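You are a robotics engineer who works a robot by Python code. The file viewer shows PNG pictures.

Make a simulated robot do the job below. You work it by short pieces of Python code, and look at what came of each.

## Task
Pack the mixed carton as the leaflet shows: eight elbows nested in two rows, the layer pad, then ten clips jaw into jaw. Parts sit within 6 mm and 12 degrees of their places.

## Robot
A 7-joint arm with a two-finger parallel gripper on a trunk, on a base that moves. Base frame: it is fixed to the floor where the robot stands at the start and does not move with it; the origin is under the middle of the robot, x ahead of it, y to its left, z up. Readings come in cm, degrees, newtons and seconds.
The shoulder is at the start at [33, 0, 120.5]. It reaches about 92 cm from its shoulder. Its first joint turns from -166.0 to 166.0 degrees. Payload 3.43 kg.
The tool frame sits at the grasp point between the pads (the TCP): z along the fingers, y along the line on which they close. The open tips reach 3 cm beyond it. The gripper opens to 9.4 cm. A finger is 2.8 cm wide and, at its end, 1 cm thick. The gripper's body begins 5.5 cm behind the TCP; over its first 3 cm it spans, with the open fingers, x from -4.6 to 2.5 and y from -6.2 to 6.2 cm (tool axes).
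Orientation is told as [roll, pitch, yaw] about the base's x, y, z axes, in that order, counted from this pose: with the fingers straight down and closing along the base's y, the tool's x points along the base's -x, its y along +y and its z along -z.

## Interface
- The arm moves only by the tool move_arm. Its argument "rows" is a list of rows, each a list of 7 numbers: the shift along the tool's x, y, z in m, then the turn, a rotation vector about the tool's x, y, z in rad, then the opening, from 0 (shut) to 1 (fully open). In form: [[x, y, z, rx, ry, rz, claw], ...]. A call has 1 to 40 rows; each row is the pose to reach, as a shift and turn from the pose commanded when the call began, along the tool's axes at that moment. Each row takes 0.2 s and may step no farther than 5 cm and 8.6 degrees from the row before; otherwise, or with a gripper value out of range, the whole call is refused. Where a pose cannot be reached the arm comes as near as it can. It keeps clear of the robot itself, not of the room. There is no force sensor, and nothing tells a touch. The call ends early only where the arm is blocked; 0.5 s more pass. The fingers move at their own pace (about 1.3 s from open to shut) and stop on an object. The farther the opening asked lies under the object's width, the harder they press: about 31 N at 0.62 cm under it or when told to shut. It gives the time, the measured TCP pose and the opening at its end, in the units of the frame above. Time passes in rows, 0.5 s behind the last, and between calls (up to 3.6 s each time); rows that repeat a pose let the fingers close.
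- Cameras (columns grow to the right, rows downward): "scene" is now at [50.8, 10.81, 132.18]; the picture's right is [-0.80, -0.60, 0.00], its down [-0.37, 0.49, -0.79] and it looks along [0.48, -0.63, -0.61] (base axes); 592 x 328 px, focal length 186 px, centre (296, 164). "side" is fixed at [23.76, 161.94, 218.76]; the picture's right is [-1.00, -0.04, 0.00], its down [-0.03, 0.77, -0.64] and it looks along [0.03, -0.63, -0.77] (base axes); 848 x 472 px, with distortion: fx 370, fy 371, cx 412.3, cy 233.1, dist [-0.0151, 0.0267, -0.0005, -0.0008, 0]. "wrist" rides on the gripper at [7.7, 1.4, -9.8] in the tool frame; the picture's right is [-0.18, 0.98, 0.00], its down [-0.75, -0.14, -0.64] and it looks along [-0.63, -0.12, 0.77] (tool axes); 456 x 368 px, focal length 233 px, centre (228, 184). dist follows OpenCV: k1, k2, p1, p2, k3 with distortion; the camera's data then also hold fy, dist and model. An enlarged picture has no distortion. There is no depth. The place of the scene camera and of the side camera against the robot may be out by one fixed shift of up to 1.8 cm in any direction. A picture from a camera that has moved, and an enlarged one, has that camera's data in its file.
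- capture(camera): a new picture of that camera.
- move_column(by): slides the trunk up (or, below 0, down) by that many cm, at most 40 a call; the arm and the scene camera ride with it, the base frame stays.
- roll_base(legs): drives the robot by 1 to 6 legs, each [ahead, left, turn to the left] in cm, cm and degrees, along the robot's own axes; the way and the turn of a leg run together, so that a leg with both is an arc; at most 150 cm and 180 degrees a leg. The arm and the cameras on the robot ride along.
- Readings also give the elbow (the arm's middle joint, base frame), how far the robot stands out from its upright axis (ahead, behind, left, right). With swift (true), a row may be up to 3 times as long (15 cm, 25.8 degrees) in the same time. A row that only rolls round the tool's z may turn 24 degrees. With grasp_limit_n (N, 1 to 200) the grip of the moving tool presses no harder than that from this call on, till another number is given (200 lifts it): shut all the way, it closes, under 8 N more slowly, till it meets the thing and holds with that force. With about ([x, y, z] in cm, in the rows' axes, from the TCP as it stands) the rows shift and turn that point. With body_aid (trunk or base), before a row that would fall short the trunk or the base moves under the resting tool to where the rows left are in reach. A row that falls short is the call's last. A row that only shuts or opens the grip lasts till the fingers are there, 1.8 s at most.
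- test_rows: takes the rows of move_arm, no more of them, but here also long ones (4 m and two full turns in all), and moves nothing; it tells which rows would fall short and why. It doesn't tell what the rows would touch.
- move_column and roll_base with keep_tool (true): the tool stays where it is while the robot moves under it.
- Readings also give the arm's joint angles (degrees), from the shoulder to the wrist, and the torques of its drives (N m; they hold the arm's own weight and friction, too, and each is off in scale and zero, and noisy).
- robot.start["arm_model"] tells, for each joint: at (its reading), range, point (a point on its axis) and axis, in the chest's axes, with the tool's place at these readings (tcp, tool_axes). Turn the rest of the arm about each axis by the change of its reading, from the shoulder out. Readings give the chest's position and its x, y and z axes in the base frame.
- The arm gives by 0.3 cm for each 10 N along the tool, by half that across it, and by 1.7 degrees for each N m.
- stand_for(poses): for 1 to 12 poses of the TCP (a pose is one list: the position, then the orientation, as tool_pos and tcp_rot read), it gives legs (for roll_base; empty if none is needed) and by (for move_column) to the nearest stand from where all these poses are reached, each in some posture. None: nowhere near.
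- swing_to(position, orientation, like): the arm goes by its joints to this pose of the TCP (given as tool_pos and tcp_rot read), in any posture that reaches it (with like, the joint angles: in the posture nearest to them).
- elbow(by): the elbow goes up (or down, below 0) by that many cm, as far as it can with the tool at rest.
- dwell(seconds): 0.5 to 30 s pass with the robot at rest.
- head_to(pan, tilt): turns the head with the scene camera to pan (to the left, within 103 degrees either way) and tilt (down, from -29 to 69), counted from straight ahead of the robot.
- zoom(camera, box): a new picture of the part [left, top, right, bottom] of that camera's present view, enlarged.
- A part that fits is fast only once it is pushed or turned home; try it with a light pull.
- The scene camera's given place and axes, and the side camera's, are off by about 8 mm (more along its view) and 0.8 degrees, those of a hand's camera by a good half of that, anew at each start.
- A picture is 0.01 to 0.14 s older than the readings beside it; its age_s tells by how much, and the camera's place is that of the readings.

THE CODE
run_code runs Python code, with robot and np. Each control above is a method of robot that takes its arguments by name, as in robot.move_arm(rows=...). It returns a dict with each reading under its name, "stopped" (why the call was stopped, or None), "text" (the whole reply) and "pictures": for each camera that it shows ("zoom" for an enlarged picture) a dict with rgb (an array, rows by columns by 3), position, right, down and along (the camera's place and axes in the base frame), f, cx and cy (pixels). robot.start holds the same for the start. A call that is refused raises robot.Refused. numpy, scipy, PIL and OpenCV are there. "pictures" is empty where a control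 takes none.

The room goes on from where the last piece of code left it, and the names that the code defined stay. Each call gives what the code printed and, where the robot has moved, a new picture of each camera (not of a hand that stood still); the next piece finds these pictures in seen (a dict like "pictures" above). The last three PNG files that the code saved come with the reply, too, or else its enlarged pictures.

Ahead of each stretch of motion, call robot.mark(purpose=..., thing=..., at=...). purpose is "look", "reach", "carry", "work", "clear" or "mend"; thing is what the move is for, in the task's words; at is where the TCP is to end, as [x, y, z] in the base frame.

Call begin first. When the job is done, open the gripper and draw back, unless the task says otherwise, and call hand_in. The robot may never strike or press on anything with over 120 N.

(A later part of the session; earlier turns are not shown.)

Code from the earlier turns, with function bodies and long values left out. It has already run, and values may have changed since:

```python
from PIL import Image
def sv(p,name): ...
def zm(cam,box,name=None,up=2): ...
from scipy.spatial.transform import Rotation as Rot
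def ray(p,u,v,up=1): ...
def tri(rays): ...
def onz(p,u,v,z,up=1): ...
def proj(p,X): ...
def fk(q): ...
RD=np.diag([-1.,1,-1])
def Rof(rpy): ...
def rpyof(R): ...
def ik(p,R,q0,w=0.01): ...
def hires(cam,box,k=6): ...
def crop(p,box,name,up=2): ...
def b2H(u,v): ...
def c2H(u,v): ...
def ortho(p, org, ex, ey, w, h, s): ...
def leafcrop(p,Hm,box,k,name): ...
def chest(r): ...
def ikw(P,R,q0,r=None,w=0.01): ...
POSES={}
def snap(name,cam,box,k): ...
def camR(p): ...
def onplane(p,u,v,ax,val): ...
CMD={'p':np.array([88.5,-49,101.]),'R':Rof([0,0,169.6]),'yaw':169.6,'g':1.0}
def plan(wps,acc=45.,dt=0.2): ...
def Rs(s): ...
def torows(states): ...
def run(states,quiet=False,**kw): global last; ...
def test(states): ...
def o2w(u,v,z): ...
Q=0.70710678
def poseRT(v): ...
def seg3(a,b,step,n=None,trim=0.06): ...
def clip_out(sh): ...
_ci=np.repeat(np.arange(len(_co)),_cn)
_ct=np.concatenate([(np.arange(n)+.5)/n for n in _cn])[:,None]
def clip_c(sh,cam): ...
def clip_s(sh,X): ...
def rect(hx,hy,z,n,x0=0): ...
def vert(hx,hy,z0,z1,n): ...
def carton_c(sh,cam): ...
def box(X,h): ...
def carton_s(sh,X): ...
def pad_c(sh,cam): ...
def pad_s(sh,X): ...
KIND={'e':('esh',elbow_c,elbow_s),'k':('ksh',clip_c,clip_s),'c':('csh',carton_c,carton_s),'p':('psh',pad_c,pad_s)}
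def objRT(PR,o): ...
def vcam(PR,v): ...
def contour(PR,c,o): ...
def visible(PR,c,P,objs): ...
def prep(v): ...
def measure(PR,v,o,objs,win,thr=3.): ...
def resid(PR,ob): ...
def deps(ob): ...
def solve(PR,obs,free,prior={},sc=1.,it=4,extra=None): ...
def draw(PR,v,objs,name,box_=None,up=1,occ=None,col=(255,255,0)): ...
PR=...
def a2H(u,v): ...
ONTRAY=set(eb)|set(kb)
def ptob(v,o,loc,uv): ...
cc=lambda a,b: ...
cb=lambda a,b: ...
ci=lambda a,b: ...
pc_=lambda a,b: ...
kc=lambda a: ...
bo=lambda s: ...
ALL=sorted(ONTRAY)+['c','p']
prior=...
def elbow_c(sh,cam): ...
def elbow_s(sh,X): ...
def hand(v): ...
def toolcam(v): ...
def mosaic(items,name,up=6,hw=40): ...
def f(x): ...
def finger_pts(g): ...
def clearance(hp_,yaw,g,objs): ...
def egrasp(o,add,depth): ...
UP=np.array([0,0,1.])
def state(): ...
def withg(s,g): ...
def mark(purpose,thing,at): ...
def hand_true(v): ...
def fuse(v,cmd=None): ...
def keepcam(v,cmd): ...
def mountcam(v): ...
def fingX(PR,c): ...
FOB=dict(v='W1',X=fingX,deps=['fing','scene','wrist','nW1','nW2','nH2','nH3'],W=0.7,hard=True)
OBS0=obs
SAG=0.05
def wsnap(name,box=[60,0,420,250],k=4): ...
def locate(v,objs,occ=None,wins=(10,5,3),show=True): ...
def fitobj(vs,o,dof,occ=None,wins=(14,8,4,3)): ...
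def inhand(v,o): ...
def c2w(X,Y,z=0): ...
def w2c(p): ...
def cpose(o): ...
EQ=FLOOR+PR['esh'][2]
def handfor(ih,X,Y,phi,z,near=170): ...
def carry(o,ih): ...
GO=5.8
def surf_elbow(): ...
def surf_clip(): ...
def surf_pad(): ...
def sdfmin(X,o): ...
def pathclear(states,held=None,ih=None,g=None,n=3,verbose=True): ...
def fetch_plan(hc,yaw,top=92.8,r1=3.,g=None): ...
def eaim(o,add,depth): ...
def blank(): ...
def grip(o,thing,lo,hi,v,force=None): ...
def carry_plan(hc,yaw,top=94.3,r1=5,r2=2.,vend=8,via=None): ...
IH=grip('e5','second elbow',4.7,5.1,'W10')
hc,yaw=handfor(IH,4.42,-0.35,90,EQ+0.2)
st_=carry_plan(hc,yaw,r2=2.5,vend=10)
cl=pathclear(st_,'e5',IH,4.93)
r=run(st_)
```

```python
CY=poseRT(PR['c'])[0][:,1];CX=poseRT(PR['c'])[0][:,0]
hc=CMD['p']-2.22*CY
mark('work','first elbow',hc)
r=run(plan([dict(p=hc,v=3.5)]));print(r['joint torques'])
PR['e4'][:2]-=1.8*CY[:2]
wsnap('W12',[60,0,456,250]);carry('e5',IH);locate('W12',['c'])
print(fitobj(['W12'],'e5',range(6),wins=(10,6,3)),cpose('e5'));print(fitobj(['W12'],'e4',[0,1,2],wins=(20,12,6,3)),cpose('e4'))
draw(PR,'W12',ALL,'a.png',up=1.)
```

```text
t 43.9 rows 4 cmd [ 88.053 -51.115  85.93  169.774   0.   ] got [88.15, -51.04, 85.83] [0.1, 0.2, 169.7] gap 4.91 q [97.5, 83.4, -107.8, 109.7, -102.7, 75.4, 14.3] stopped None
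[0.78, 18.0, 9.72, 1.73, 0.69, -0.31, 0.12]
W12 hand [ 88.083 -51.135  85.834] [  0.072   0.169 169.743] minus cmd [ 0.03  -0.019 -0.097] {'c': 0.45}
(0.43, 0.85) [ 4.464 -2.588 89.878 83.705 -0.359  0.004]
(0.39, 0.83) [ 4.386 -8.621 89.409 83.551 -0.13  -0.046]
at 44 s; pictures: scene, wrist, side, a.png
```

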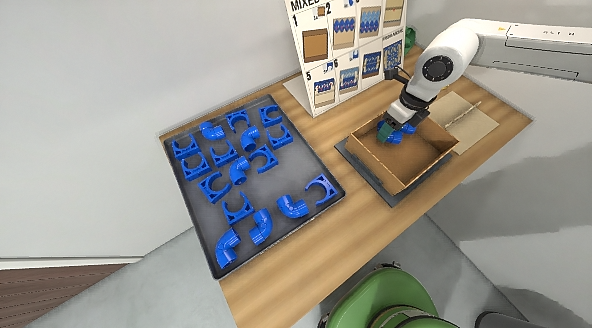

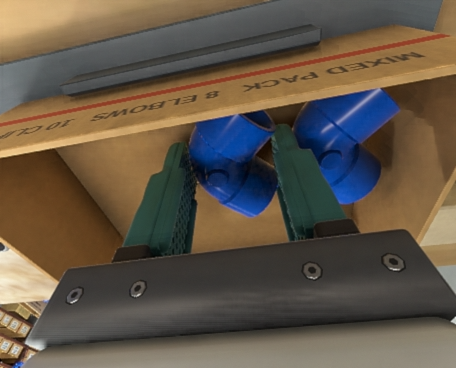

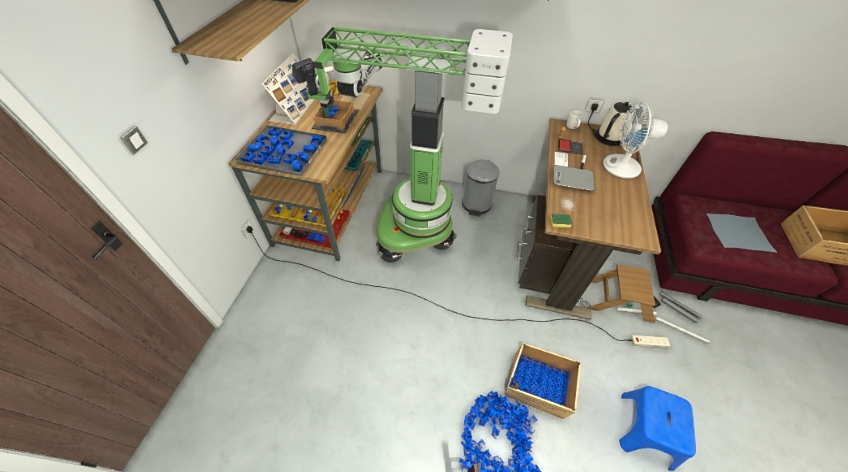

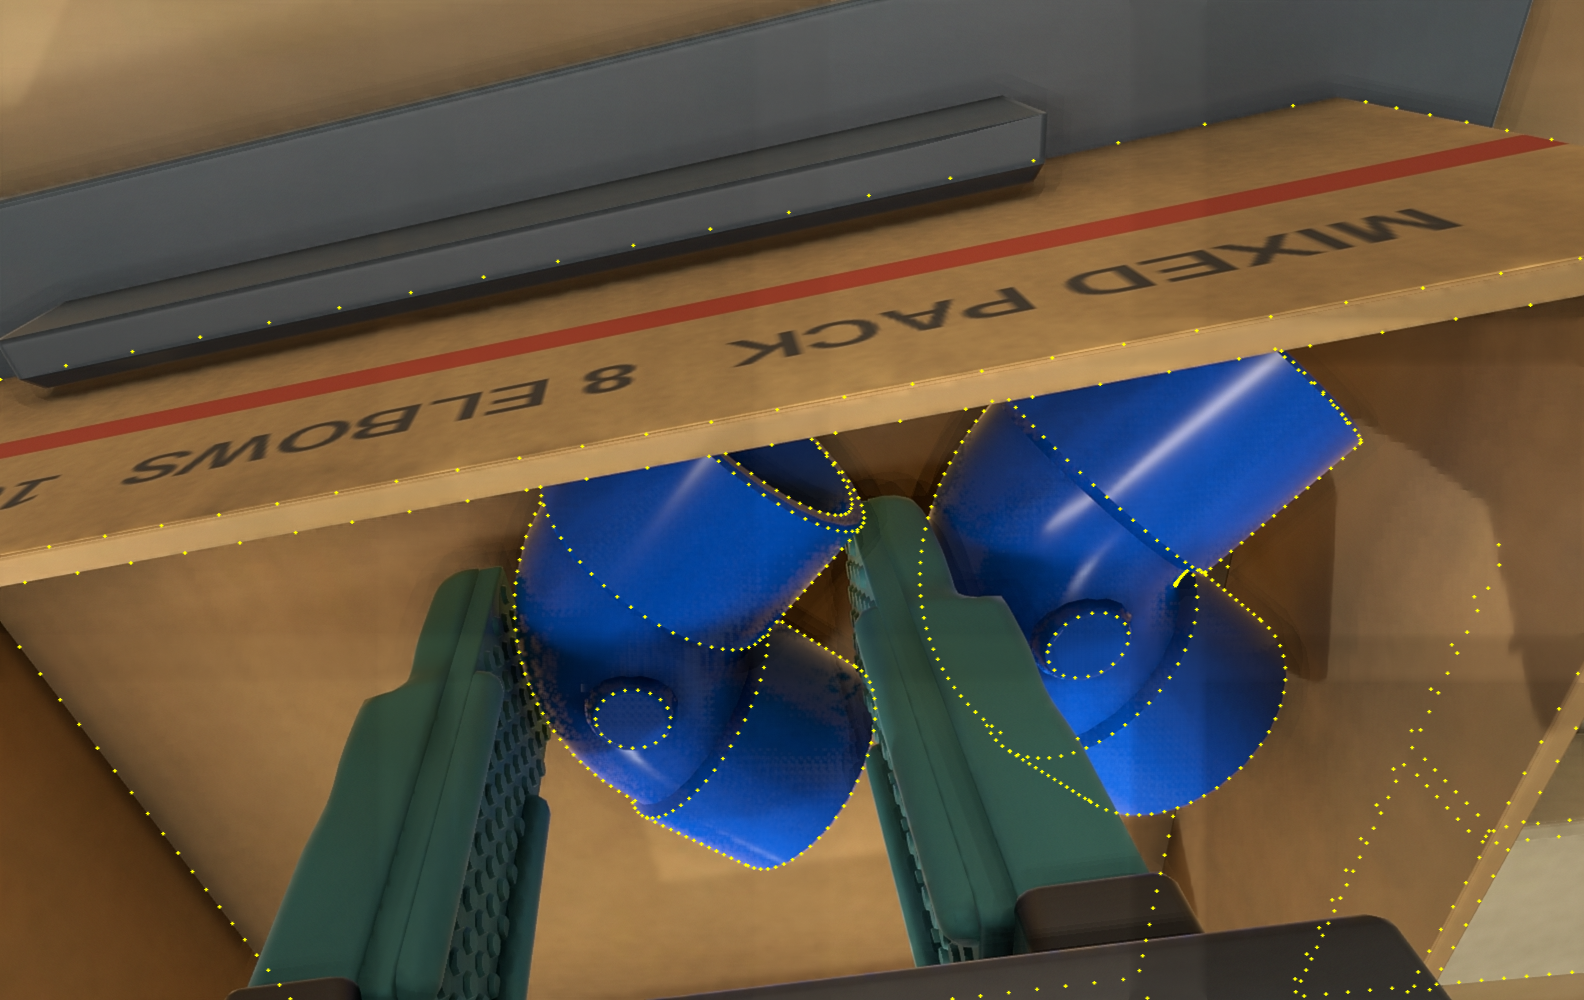

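```python
IH=inhand('W12','e5')
hc,yaw=handfor(IH,4.42,4.5,90,EQ+0.03)
st_=plan([dict(p=hc+0.17*UP-0.6*CY,yaw=yaw,v=10,r=0.5),dict(p=hc,v=6)]);pathclear(st_+[withg(st_[-1],GO)],'e5',IH,GO)
mark('carry','second elbow',hc)
r=run(st_);print(r['joint torques']);carry('e5',IH)
mark('clear','second elbow',hc)
r=run([withg(state(),GO)])
wsnap('W13',[0,0,456,250]);locate('W13',['c'])
print(fitobj(['W13'],'e5',range(6),wins=(10,6,3)),cpose('e5'))
draw(PR,'W13',ALL,'a.png',up=.9)
```

```text
clear {'f:e4': (-0.2, 0), 'h:c': (0.02, 6), 'f:c': (0.25, 5), 'h:e4': (1.3, 0)}
t 45.5 rows 6 cmd [ 89.312 -44.157  85.76  169.864   0.   ] got [89.3, -44.08, 85.72] [-0.1, -0.1, 169.7] gap 4.91 q [92.8, 81.0, -108.5, 117.6, -106.7, 78.2, 27.4] stopped None
[1.22, 16.09, 8.93, 1.83, 0.85, -0.32, 0.09]
t 46.2 rows 1 cmd [ 89.312 -44.157  85.76  169.864   5.8  ] got [89.31, -44.09, 85.68] [-0.1, -0.1, 169.7] gap 5.78 q [92.8, 81.0, -108.5, 117.5, -106.7, 78.2, 27.3] stopped None
W13 hand [ 89.315 -44.126  85.682] [ -0.111  -0.094 169.762] minus cmd [ 0.003  0.031 -0.078] {'c': 0.55}
(0.46, 0.84) [ 4.394  4.545 89.842 83.572 -0.223 -0.228]
at 46 s; pictures: scene, wrist, side, a.png
```

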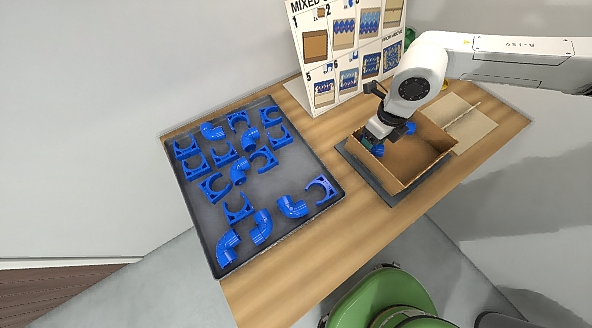

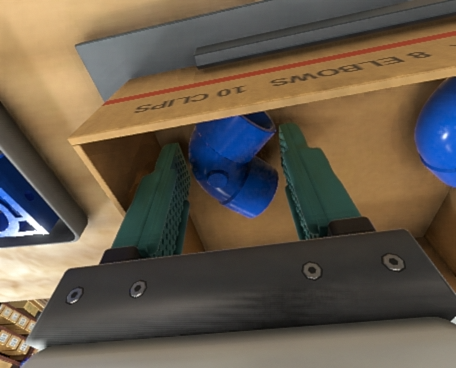

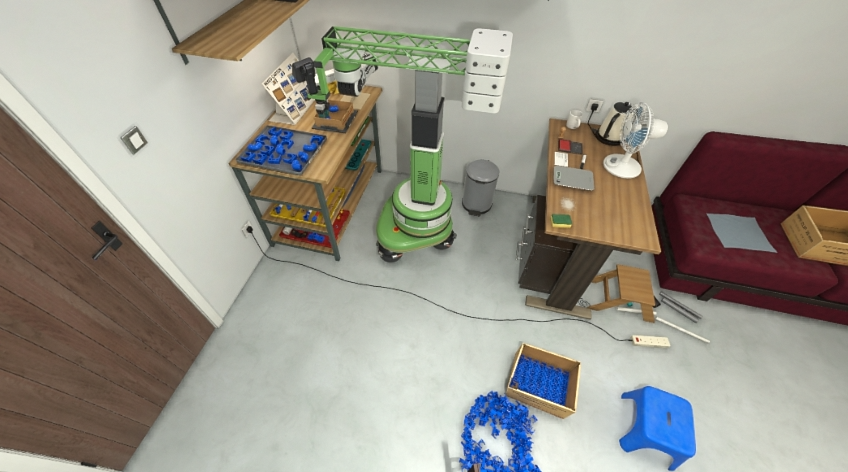

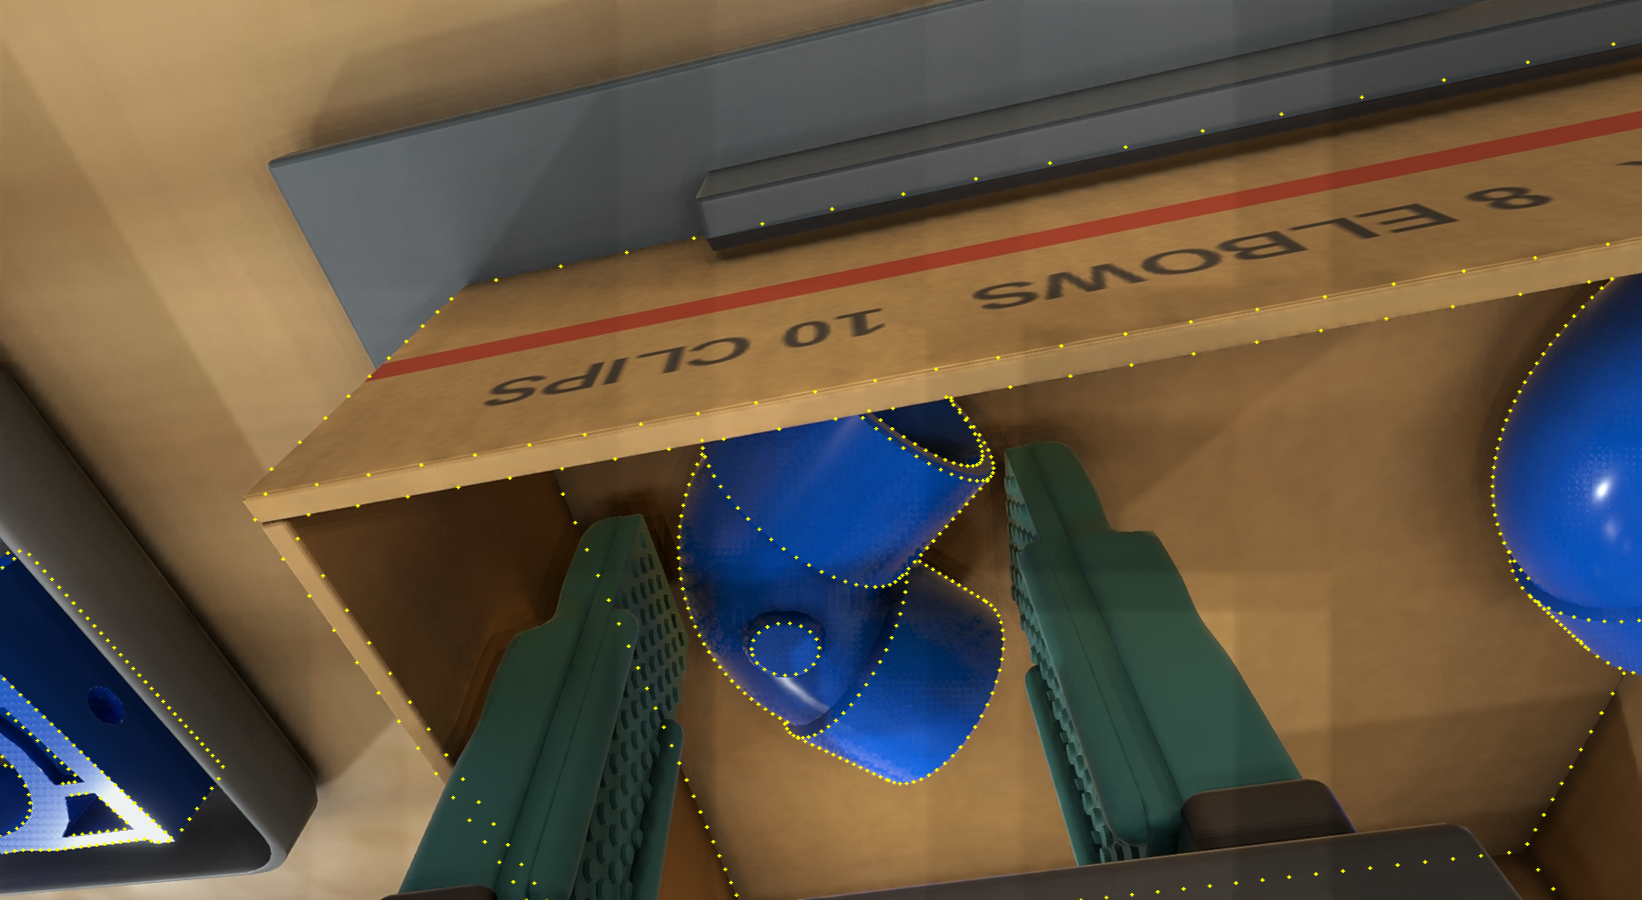

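```python
def carton_c(sh,cam):
    hx,hy,t,dep,ht,ty,fx,fy,bx,by=sh;P=[];T=[]
    for a,b in (rect(hx,hy,0,40),rect(hx+t,hy+ty,0,40),rect(hx+fx,hy+fy,-dep,30),rect(hx+t+bx,hy+ty+by,-ht,20)): P+=a;T+=b
    for a in (1,-1):
        for b in (1,-1):
            for p0,p1 in (([hx,hy,0],[hx+fx,hy+fy,-dep]),([hx+t,hy+ty,0],[hx+t+bx,hy+ty+by,-ht])):
                u,w=seg3(np.array(p0)*[a,b,1],np.array(p1)*[a,b,1],0,10);P.append(u);T.append(w)
    return np.vstack(P),np.vstack(T)
def carton_s(sh,X):
    hx,hy,t,dep,ht,ty,fx,fy,bx,by=sh;s=np.clip(-X[...,2]/dep,0,1)
    o=np.maximum(np.maximum(np.abs(X[...,0])-(hx+t+bx*s),np.abs(X[...,1])-(hy+ty+by*s)),np.abs(X[...,2]+ht/2)-ht/2)
    i=np.maximum(np.maximum(np.abs(X[...,0])-(hx+fx*s),np.abs(X[...,1])-(hy+fy*s)),-dep-X[...,2])
    return np.maximum(o,-i)
KIND['c']=('csh',carton_c,carton_s)
PR['csh']=np.r_[PR['csh'],0.3,0,-0.05,0,-0.05];PR['csh'][1]+=0.05;prior['csh']=(PR['csh'].copy(),.15)
OBS1=[m for m in OBS0 if m['o'] not in ('c','e5','e4')]
CV=['H1','H2','W0','W1','W7','W8','W11','W12','W13']
fr=dict(c=[0,1,2,3],csh=range(10),wrist=range(6),scene=range(6),fing=range(4),tray=[0],p=[0,1,2,3]);fr.update({'n'+v:range(6) for v in CV+['W2','W3','W4','H3','H5']});fr.update({o:[0,1,2] for o in ONTRAY})
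OBS1=[m for m in OBS1 if m['o']!='e4old']
for win in (7,4,3):
    oc=[measure(PR,v,'c',['c'] if v in CV[:4] else ALL,win if v[0]=='W' else 3) for v in CV]
    sd=solve(PR,oc+OBS1+[FOB],fr,prior,sc=win/5,it=2)
print({m['v']:round(float(np.median(np.abs(resid(PR,m)/m['w']))),2) for m in oc})
for k in ('c','csh','wrist','scene','fing','tray'): print(k,PR[k])
for v in CV[3:]: print(v,hand_true(v)[1]-POSES[v]['cmd'][0],rpyof(hand_true(v)[0])-rpyof(POSES[v]['cmd'][1]))
print(fitobj(['W13'],'e5',range(6),wins=(6,3)),cpose('e5'));print(fitobj(['W12','W13'],'e4',range(6),wins=(6,3)),cpose('e4'))
draw(PR,'W8',ALL[-2:],'a.png',[900,250,1440,900],up=2)
```

```text
{'H1': 0.14, 'H2': 0.16, 'W0': 0.25, 'W1': 0.19, 'W7': 0.26, 'W8': 0.59, 'W11': 0.24, 'W12': 0.33, 'W13': 0.44}
c [ 83.943 -48.913 -10.325  88.047   0.      0.   ]
csh [ 9.007 10.402  0.272  6.405  6.641  0.281  0.03   0.005 -0.023  0.047]
wrist [-0.253 -0.115  0.139 -0.079  0.199  0.441  0.   ]
scene [ 0.444 -1.218  0.201 -0.959 -0.001  0.264  0.   ]
fing [1.361 0.08  2.67  3.194]
tray [80.698]
W1 [-0.008 -0.012 -0.107] [ 0.05  -0.058  0.018]
W7 [-0.061 -0.053 -0.009] [-0.057 -0.086 -0.095]
W8 [-0.066 -0.053 -0.093] [-0.028 -0.096 -0.127]
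W11 [-0.022 -0.035 -0.032] [ 0.074  0.101 -0.048]
W12 [ 0.015 -0.009 -0.109] [ 0.073  0.156 -0.048]
W13 [-0.012  0.026 -0.086] [-0.114 -0.103 -0.092]
(0.48, 0.86) [ 4.398  4.531 89.856 83.566 -0.218 -0.201]
(0.36, 0.85) [ 4.417 -8.602 89.294 83.57  -0.193 -0.392]
at 46 s; pictures: a.png
```

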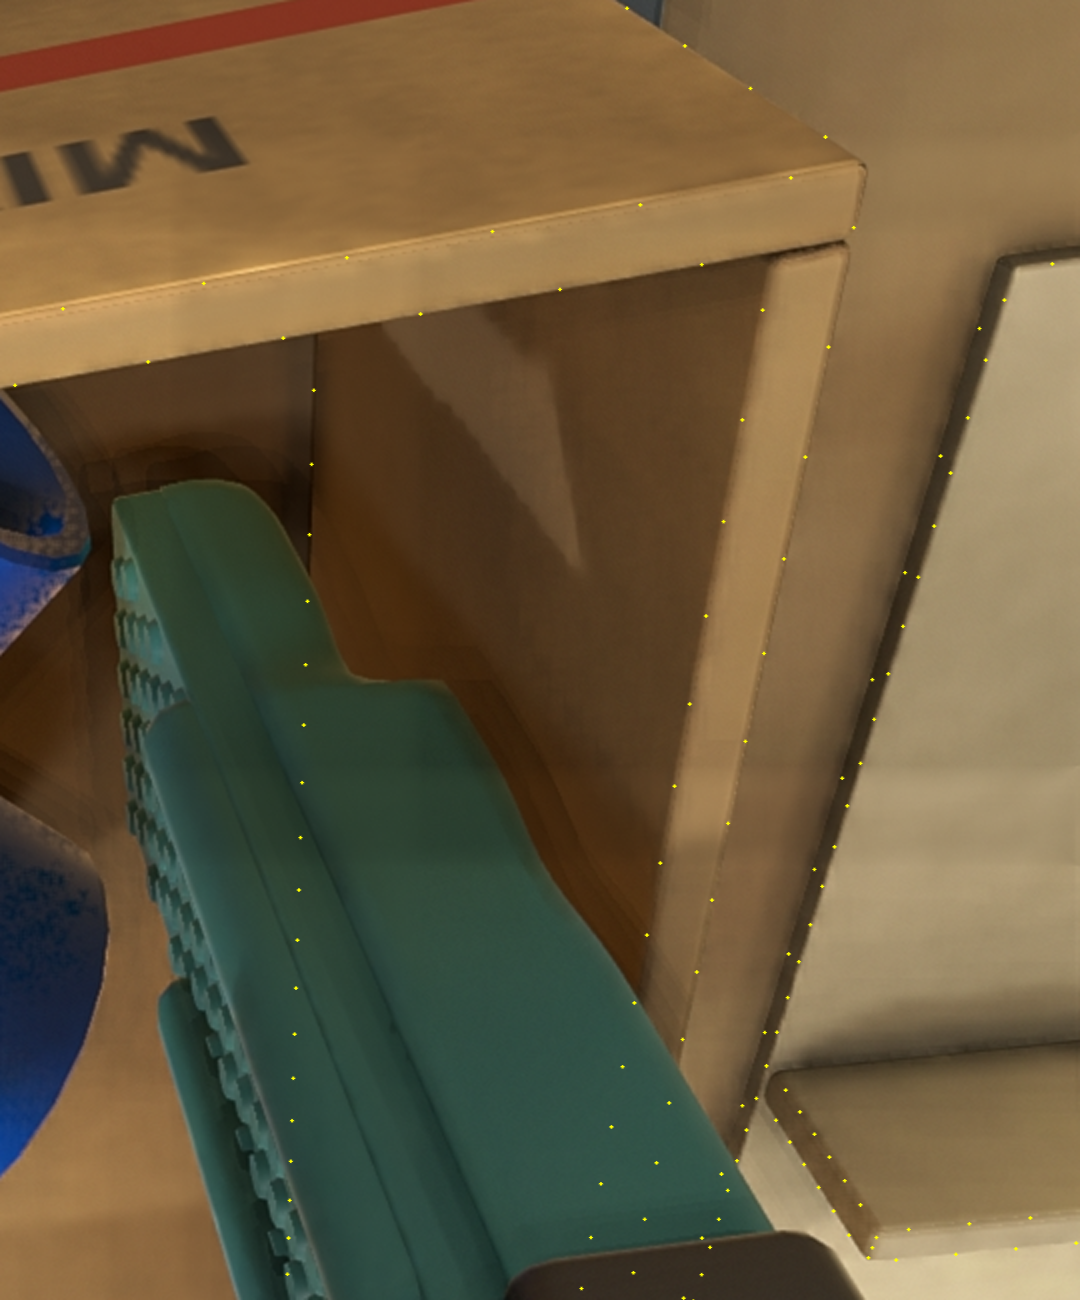

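```python
def fetch_e(o,add,depth,thing,v,**kw):
    hc,yaw=eaim(o,add,depth);st_=fetch_plan(hc,yaw,**kw);test(st_);cl=pathclear(st_)
    assert min(x[0] for x in cl.values())>0.12
    mark('reach',thing,hc)
    r=run(st_);print(r['joint torques'])
    wsnap(v,[110,40,370,250],k=3);locate(v,[k for k in ONTRAY if np.linalg.norm(PR[k][:2]-CMD['p'][:2])<16])
    t=inhand(v,o)[1];print('part in hand frame',t);blank();return t
t=fetch_e('e3',90,0.42,'third elbow','W14')
```

```text
14 every row is in reach
clear {'f:c': (0.26, 1), 'f:e5': (0.28, 0), 'f:e3': (0.32, 12), 'f:k1': (1.57, 13), 'f:k2': (1.82, 11), 'f:e2': (2.08, 13)}
t 49.5 rows 14 cmd [ 93.309 -16.477  84.924 205.728   5.8  ] got [93.17, -16.31, 84.88] [0.0, 0.2, -154.3] gap 5.78 q [47.8, 74.9, -109.6, 127.2, -114.1, 84.1, 46.8] stopped None
[1.11, 15.36, 8.71, 3.45, 0.75, -0.18, 0.19]
W14 hand [ 93.258 -16.468  84.857] [   0.019    0.137 -154.26 ] minus cmd [-0.051  0.009 -0.067] {'k1': 0.32, 'e3': 0.38, 'e2': 0.42}
part in hand frame [0.036 1.129 2.263]
at 49 s; pictures: scene, wrist, side, a.png
```

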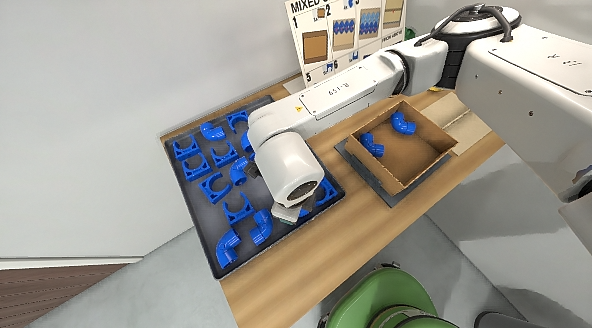

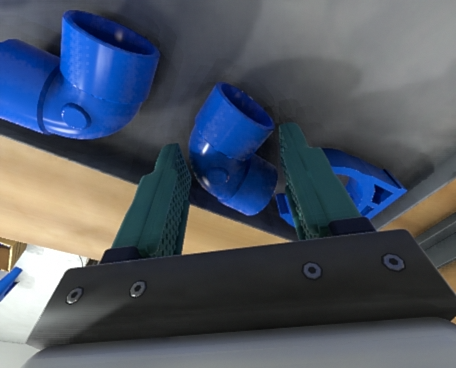

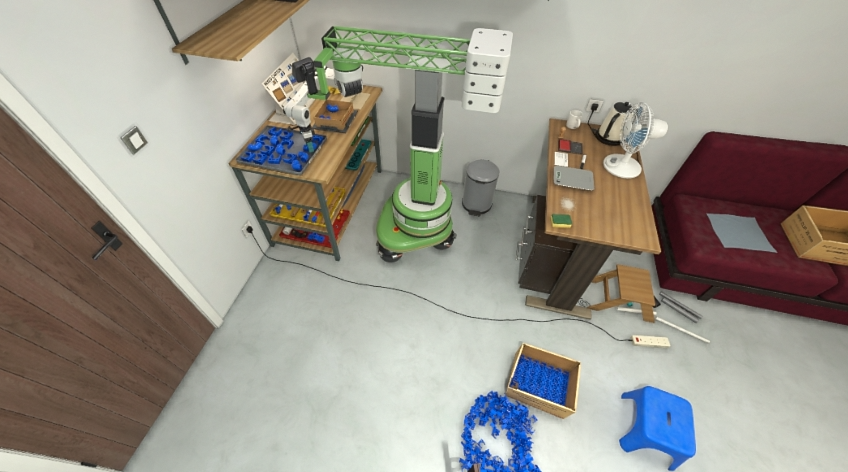

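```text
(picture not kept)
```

```python
IH=grip('e3','third elbow',4.7,5.1,'W15')
hc,yaw=handfor(IH,4.42,-2.08,90,EQ+0.15)
st_=carry_plan(hc,yaw,r2=2.5,vend=9);test(st_);cl=pathclear(st_,'e3',IH,4.93)
assert min(v[0] for v in cl.values())>0.1
mark('carry','third elbow',hc)
r=run(st_);print(r['joint torques'])
wsnap('W16',[0,0,456,250]);carry('e3',IH);locate('W16',['c','e4','e5'])
print(fitobj(['W16'],'e3',range(6),wins=(10,6,3)),cpose('e3'),inhand('W16','e3')[1],w2c(hand_true('W16')[1]))
draw(PR,'W16',ALL[:-1],'a.png',up=.9)
```

```text
t 50.4 rows 1 cmd [ 93.309 -16.477  84.924 205.728   0.   ] got [93.2, -16.31, 84.92] [0.0, 0.2, -154.3] gap 4.91 q [47.8, 74.9, -109.5, 127.2, -114.0, 84.1, 46.7] stopped None
W15 hand [ 93.286 -16.476  84.88 ] [   0.022    0.127 -154.27 ] minus cmd [-0.024  0.001 -0.043] {'k1': 0.34, 'e2': 0.47}
(0.49, 0.83)
in hand [0.01  1.15  2.249] [-90.162   0.211   0.23 ]
17 every row is in reach
clear {'h:c': (0.15, 16), 'f:e5': (0.42, 16), 'f:e4': (0.5, 16), 'h:e5': (1.26, 16), 'h:e4': (1.56, 16), 'f:c': (1.61, 16)}
t 54.3 rows 17 cmd [ 88.112 -50.618  85.999 169.837   0.   ] got [88.03, -50.51, 86.01] [0.1, -0.1, 169.9] gap 4.91 q [98.0, 81.1, -106.4, 110.3, -104.4, 78.1, 14.3] stopped None
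[0.49, 16.98, 9.93, 1.38, 0.71, -0.37, 0.05]
W16 hand [ 88.04  -50.582  85.944] [  0.003  -0.118 169.934] minus cmd [-0.072  0.035 -0.055] {'c': 0.5, 'e4': 0.48, 'e5': 0.43}
(0.35, 0.81) [ 4.337 -2.055 89.987 83.676  0.211 -0.294] [0.007 1.147 2.269] [ 4.329 -0.908 -2.102]
at 54 s; pictures: scene, wrist, side, a.png
```

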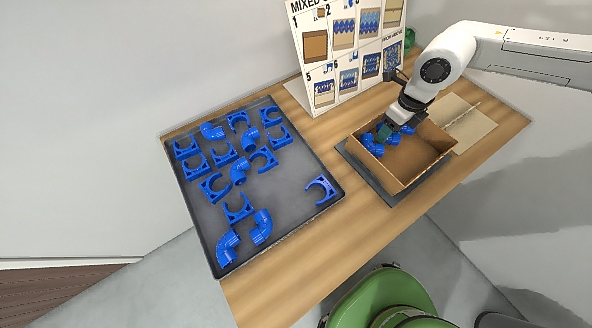

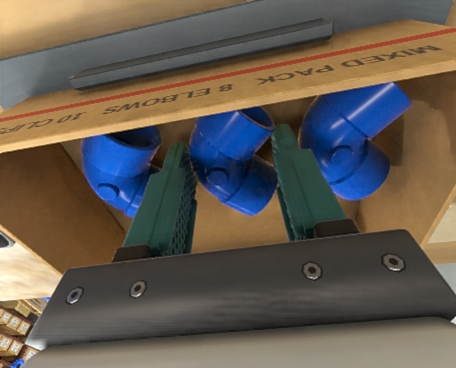

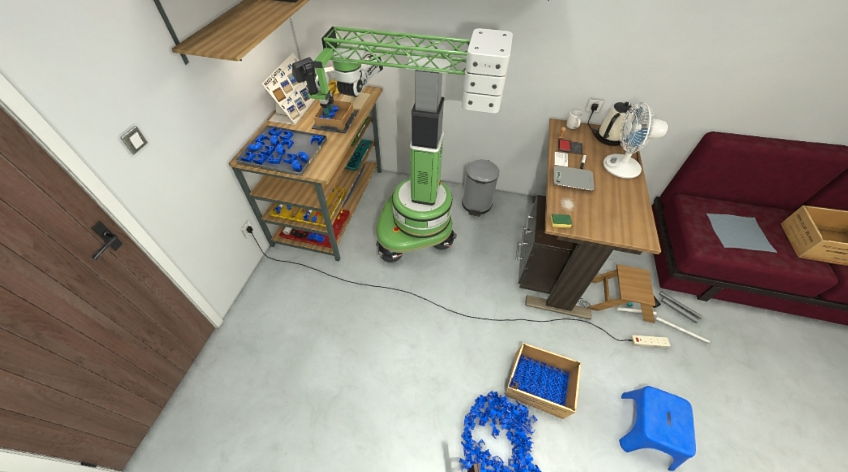

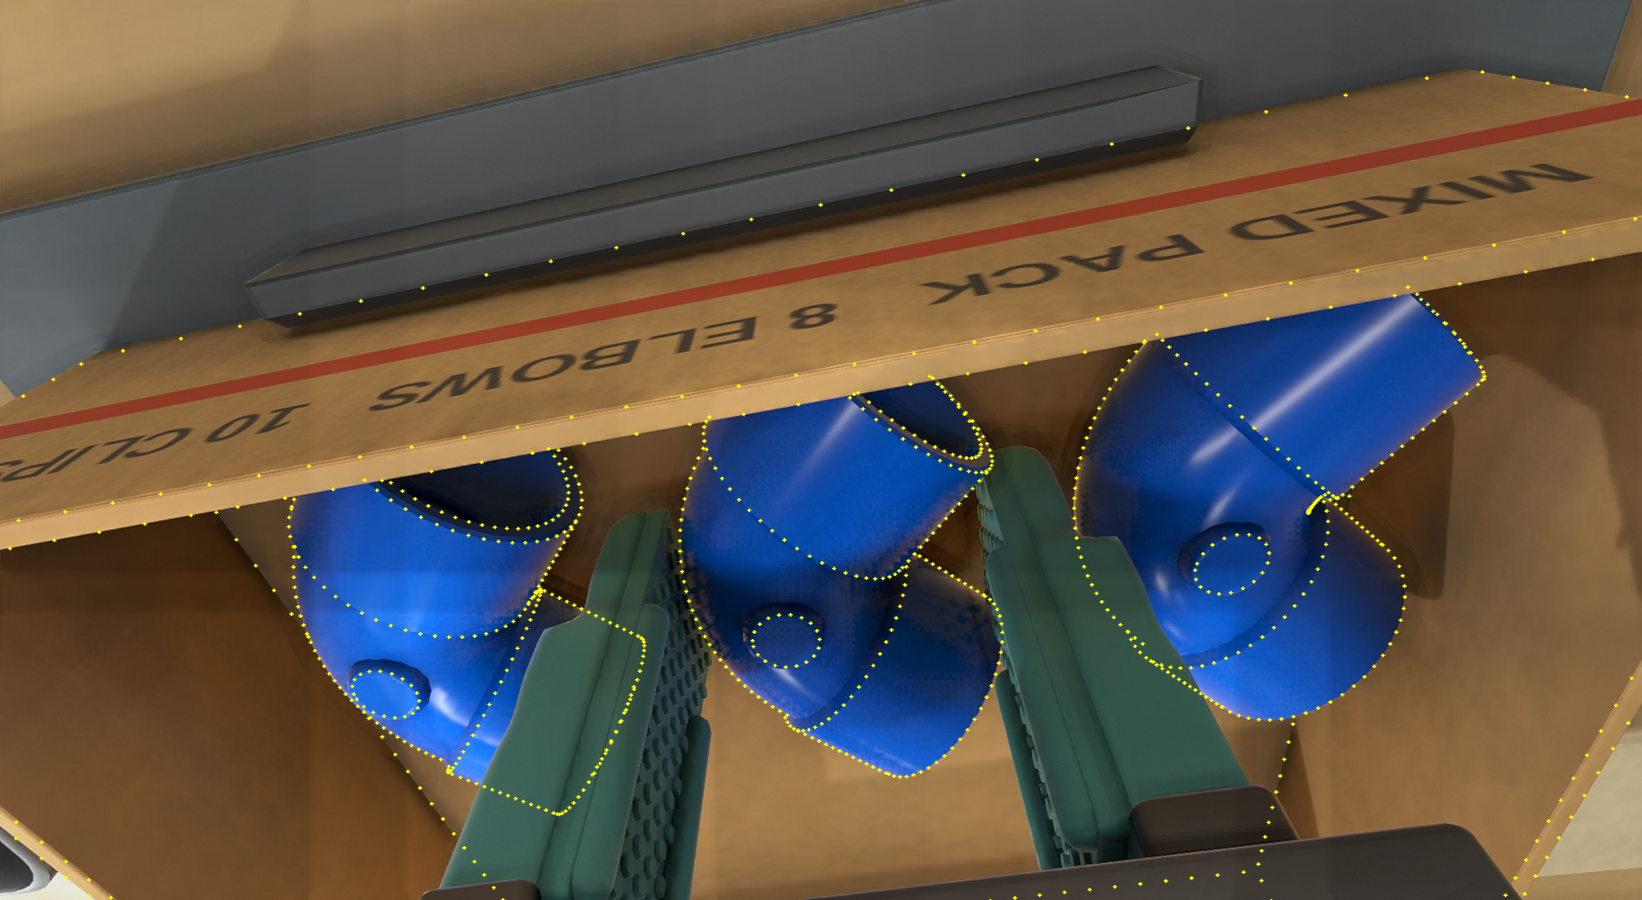

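```python
hc=CMD['p']+2.70*CY+0.08*CX
mark('work','second elbow',hc)
r=run(plan([dict(p=hc,v=3.5)]));print(r['joint torques'])
PR['e5'][:2]+=2.0*CY[:2]
wsnap('W17',[0,0,456,250]);carry('e3',IH);locate('W17',['c','e4'])
print(fitobj(['W17'],'e3',range(6),wins=(10,6,3)),cpose('e3'),inhand('W17','e3')[1],w2c(hand_true('W17')[1]));print(fitobj(['W17'],'e5',[0,1,2],wins=(20,12,6,3)),cpose('e5'))
draw(PR,'W17',ALL[:-1],'a.png',up=.9)
```

```text
t 55.6 rows 5 cmd [ 88.674 -47.975  85.999 169.837   0.   ] got [88.66, -48.0, 85.99] [0.0, -0.1, 169.9] gap 4.91 q [96.3, 80.7, -106.7, 113.4, -105.5, 78.8, 19.2] stopped None
[0.35, 16.68, 9.41, 2.35, 0.76, -0.19, 0.13]
W17 hand [ 88.643 -48.018  85.939] [ -0.039  -0.088 169.96 ] minus cmd [-0.031 -0.043 -0.06 ] {'c': 0.39, 'e4': 0.3}
(0.4, 0.85) [ 4.473  0.578 90.042 83.672  0.18  -0.259] [0.008 1.146 2.266] [ 4.463  1.722 -2.108]
(0.48, 0.82) [ 4.494  6.489 88.464 83.566 -0.218 -0.201]
at 56 s; pictures: scene, wrist, side, a.png
```

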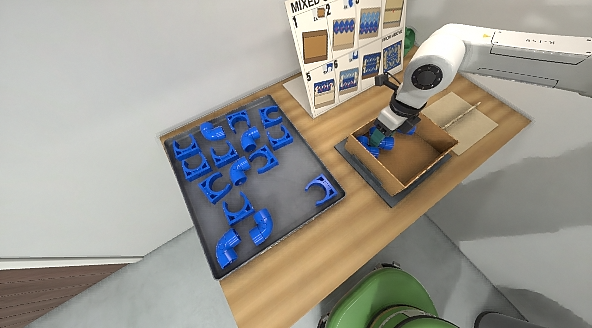

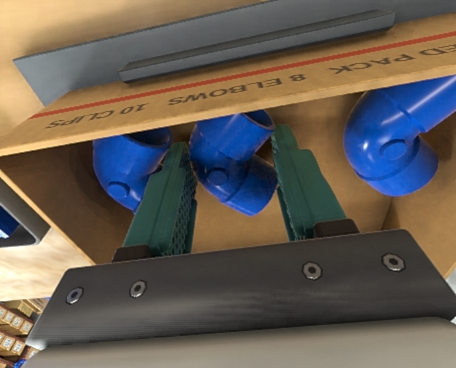

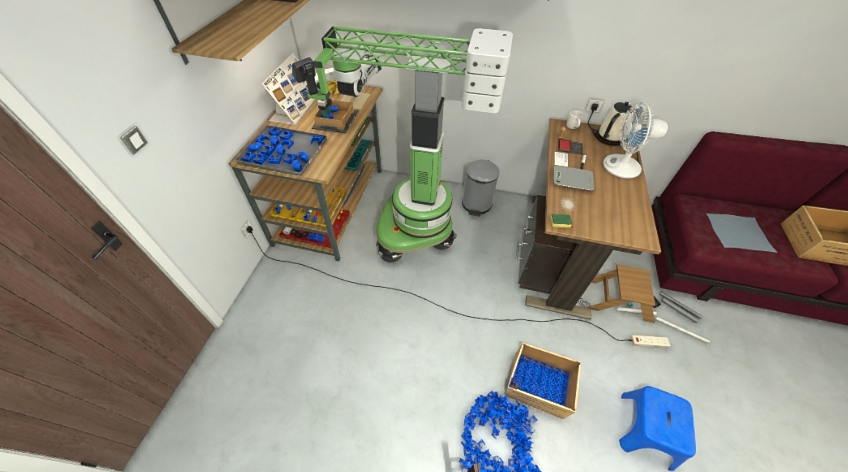

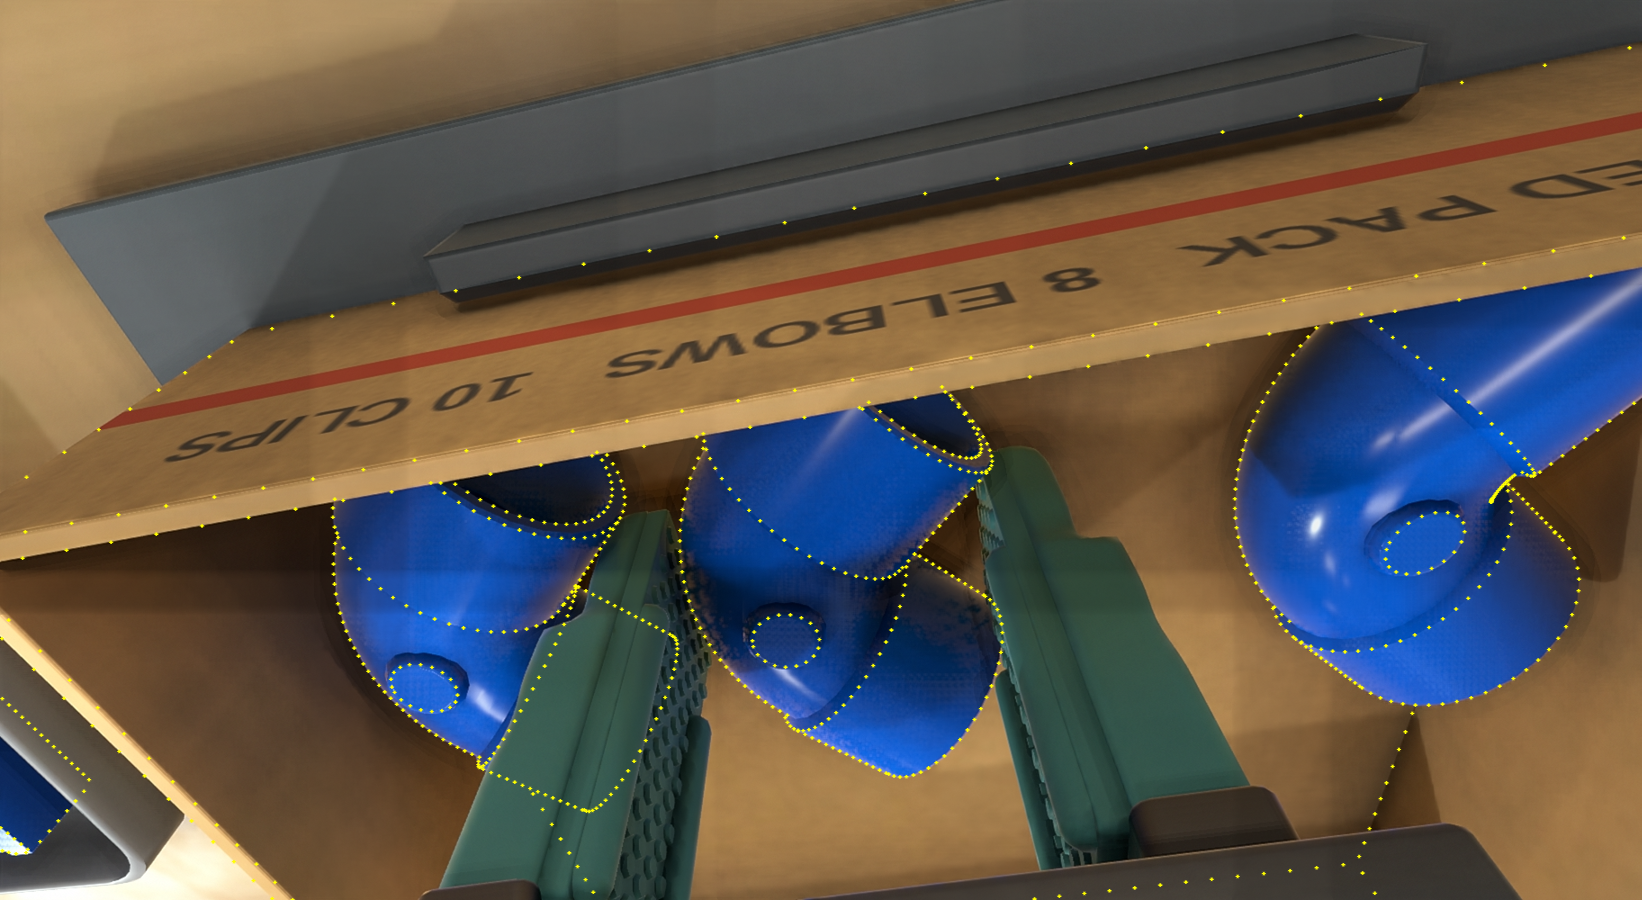

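```python
IH=inhand('W17','e3')
def lowest(ih,X,Y,phi,objs,g,margin=0.05,z0=None,near=170):
    for dz in np.arange(0,3,0.02):
        hc,yaw=handfor(ih,X,Y,phi,(z0 or EQ)+dz,near);R=Rof([0,0,yaw])
        F=np.vstack([finger_pts(x) for x in np.atleast_1d(g)])@R.T+hc-SAG*UP
        if min(sdfmin(F,o) for o in objs)>margin: return dz
def heldclear(o,ih,hc,yaw,objs):
    X=({'e':surf_elbow,'k':surf_clip,'p':surf_pad}[o[0]]()@ih[0].T+ih[1])@Rof([0,0,yaw]).T+hc-SAG*UP
    return {k:round(sdfmin(X,k),2) for k in objs}
PR['e5'][:2]+=0.13*CY[:2]
for g in (4.95,5.35,5.8): print(g,lowest(IH,4.45,1.58,90,['e5'],g))
for Y in (1.5,1.6,1.7): print(Y,heldclear('e3',IH,*handfor(IH,4.45,Y,90,EQ+.3),['e5','c']))
blank()
```

```text
4.95 2.0
5.35 2.1
5.8 2.18
1.5 {'e5': 0.19, 'c': 0.28}
1.6 {'e5': 0.12, 'c': 0.28}
1.7 {'e5': 0.05, 'c': 0.28}
at 56 s; pictures: a.png
```

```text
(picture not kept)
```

```python
def err(v): return hand_true(v)[1]-(POSES[v]['cmd'][0]-SAG*UP)
hc,yaw=handfor(IH,4.45,1.62,90,EQ+2.08);hc[:2]-=err('W17')[:2]
p0=CMD['p']+0.14*CY
mark('carry','third elbow',hc)
st_=plan([dict(p=p0,v=2),dict(p=np.r_[(p0-0.1*CY)[:2],hc[2]],v=6,r=0.6),dict(p=hc,yaw=yaw,v=5)])
print(np.array([w2c(s[:3]) for s in st_]))
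r=run(st_);print(r['joint torques'])
wsnap('W18',[0,0,456,250]);carry('e3',IH);locate('W18',['c','e4'])
print(fitobj(['W18'],'e3',range(6),wins=(10,6,3)),cpose('e3'));print(fitobj(['W18'],'e5',[0,1,2],wins=(10,6,3)),cpose('e5'))
draw(PR,'W18',ALL[:-1],'a.png',up=.9)
```

```text
[[ 4.486  1.899 -1.831]
 [ 4.486  1.84  -0.688]
 [ 4.473  2.307 -0.107]
 [ 4.46   2.814 -0.102]]
t 57.0 rows 4 cmd [ 88.836 -46.944  87.945 169.918   0.   ] got [88.84, -46.88, 87.84] [0.0, -0.1, 169.9] gap 4.91 q [95.7, 82.1, -105.0, 115.8, -103.8, 80.2, 21.6] stopped None
[0.35, 17.49, 9.83, 2.0, 0.84, -0.11, 0.11]
W18 hand [ 88.841 -46.95   87.878] [  0.018  -0.084 169.961] minus cmd [ 0.005 -0.006 -0.068] {'c': 0.37, 'e4': 0.41}
(0.46, 0.83) [ 4.467  1.665 89.978 85.601  0.248 -0.355]
(0.42, 0.83) [ 4.509  6.479 88.827 83.566 -0.218 -0.201]
at 57 s; pictures: scene, wrist, side, a.png
```

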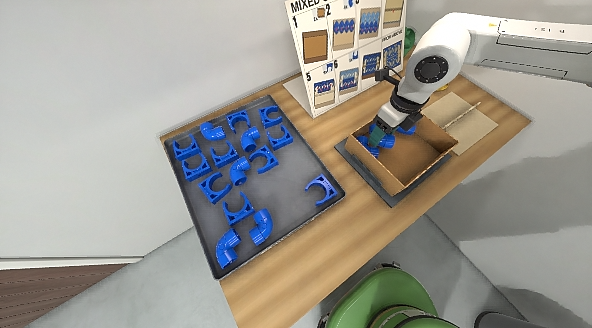

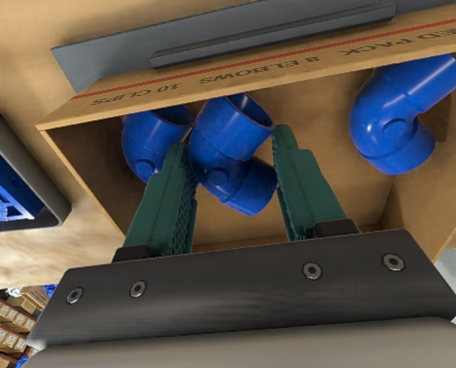

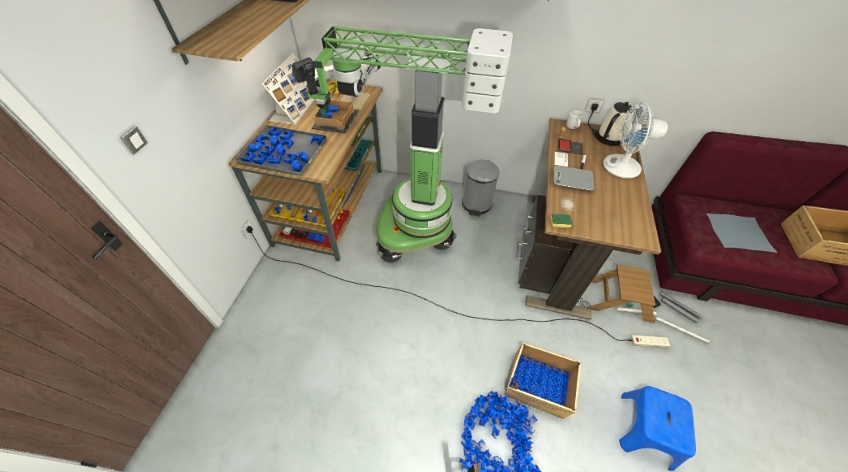

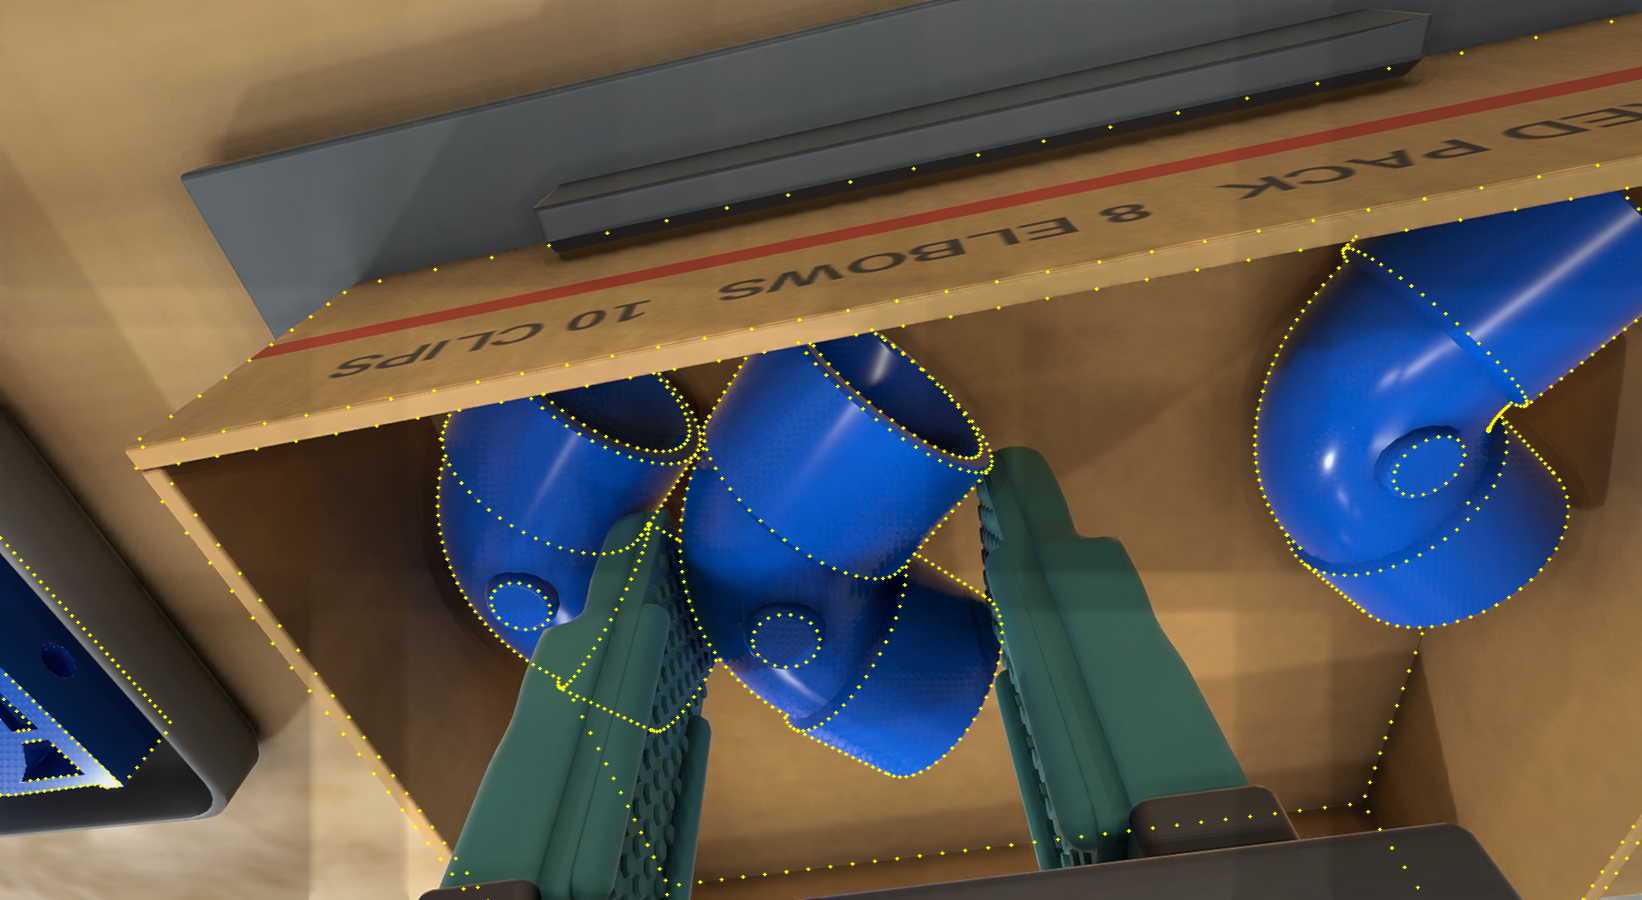

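```python
def let_go(thing,g=GO):
    mark('clear',thing,CMD['p']);return run([withg(state(),g)])
def settle(v,o,z,others,wins=(20,12,6,3)):
    PR[o][3]=z;PR[o][4:]=0
    wsnap(v,[0,0,456,250]);locate(v,['c']+others)
    print(fitobj([v],o,[0,1,2],wins=wins),fitobj([v],o,range(6),wins=(5,3)),o,cpose(o))
hc=CMD['p']-0.11*CY
mark('carry','third elbow',hc);r=run(plan([dict(p=hc,v=2)]))
PR['e3'][:2]-=0.11*CY[:2]
r=let_go('third elbow')
settle('W19','e3',EQ,['e4']);print(fitobj(['W19'],'e5',[0,1,2],wins=(10,6,3)),cpose('e5'))
draw(PR,'W19',ALL[:-1],'a.png',up=.9)
```

```text
t 57.8 rows 1 cmd [ 88.816 -47.052  87.945 169.918   0.   ] got [88.93, -46.94, 87.93] [0.0, -0.1, 169.9] gap 4.91 q [95.8, 82.2, -105.0, 115.8, -103.7, 80.2, 21.5] stopped None
t 58.8 rows 1 cmd [ 88.816 -47.052  87.945 169.918   5.8  ] got [88.94, -46.95, 87.9] [0.0, -0.1, 169.9] gap 5.8 q [95.8, 82.2, -105.0, 115.7, -103.7, 80.2, 21.4] stopped None
W19 hand [ 88.814 -47.059  87.926] [ -0.017  -0.077 169.949] minus cmd [-0.003 -0.007 -0.019] {'c': 0.26, 'e4': 0.38}
(1.06, 0.13) (0.92, 0.13) e3 [ 4.438  1.517 91.222 83.595  0.983 -0.379]
(0.4, 0.9) [ 4.491  6.605 87.291 83.566 -0.218 -0.201]
at 59 s; pictures: scene, wrist, side, a.png
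```

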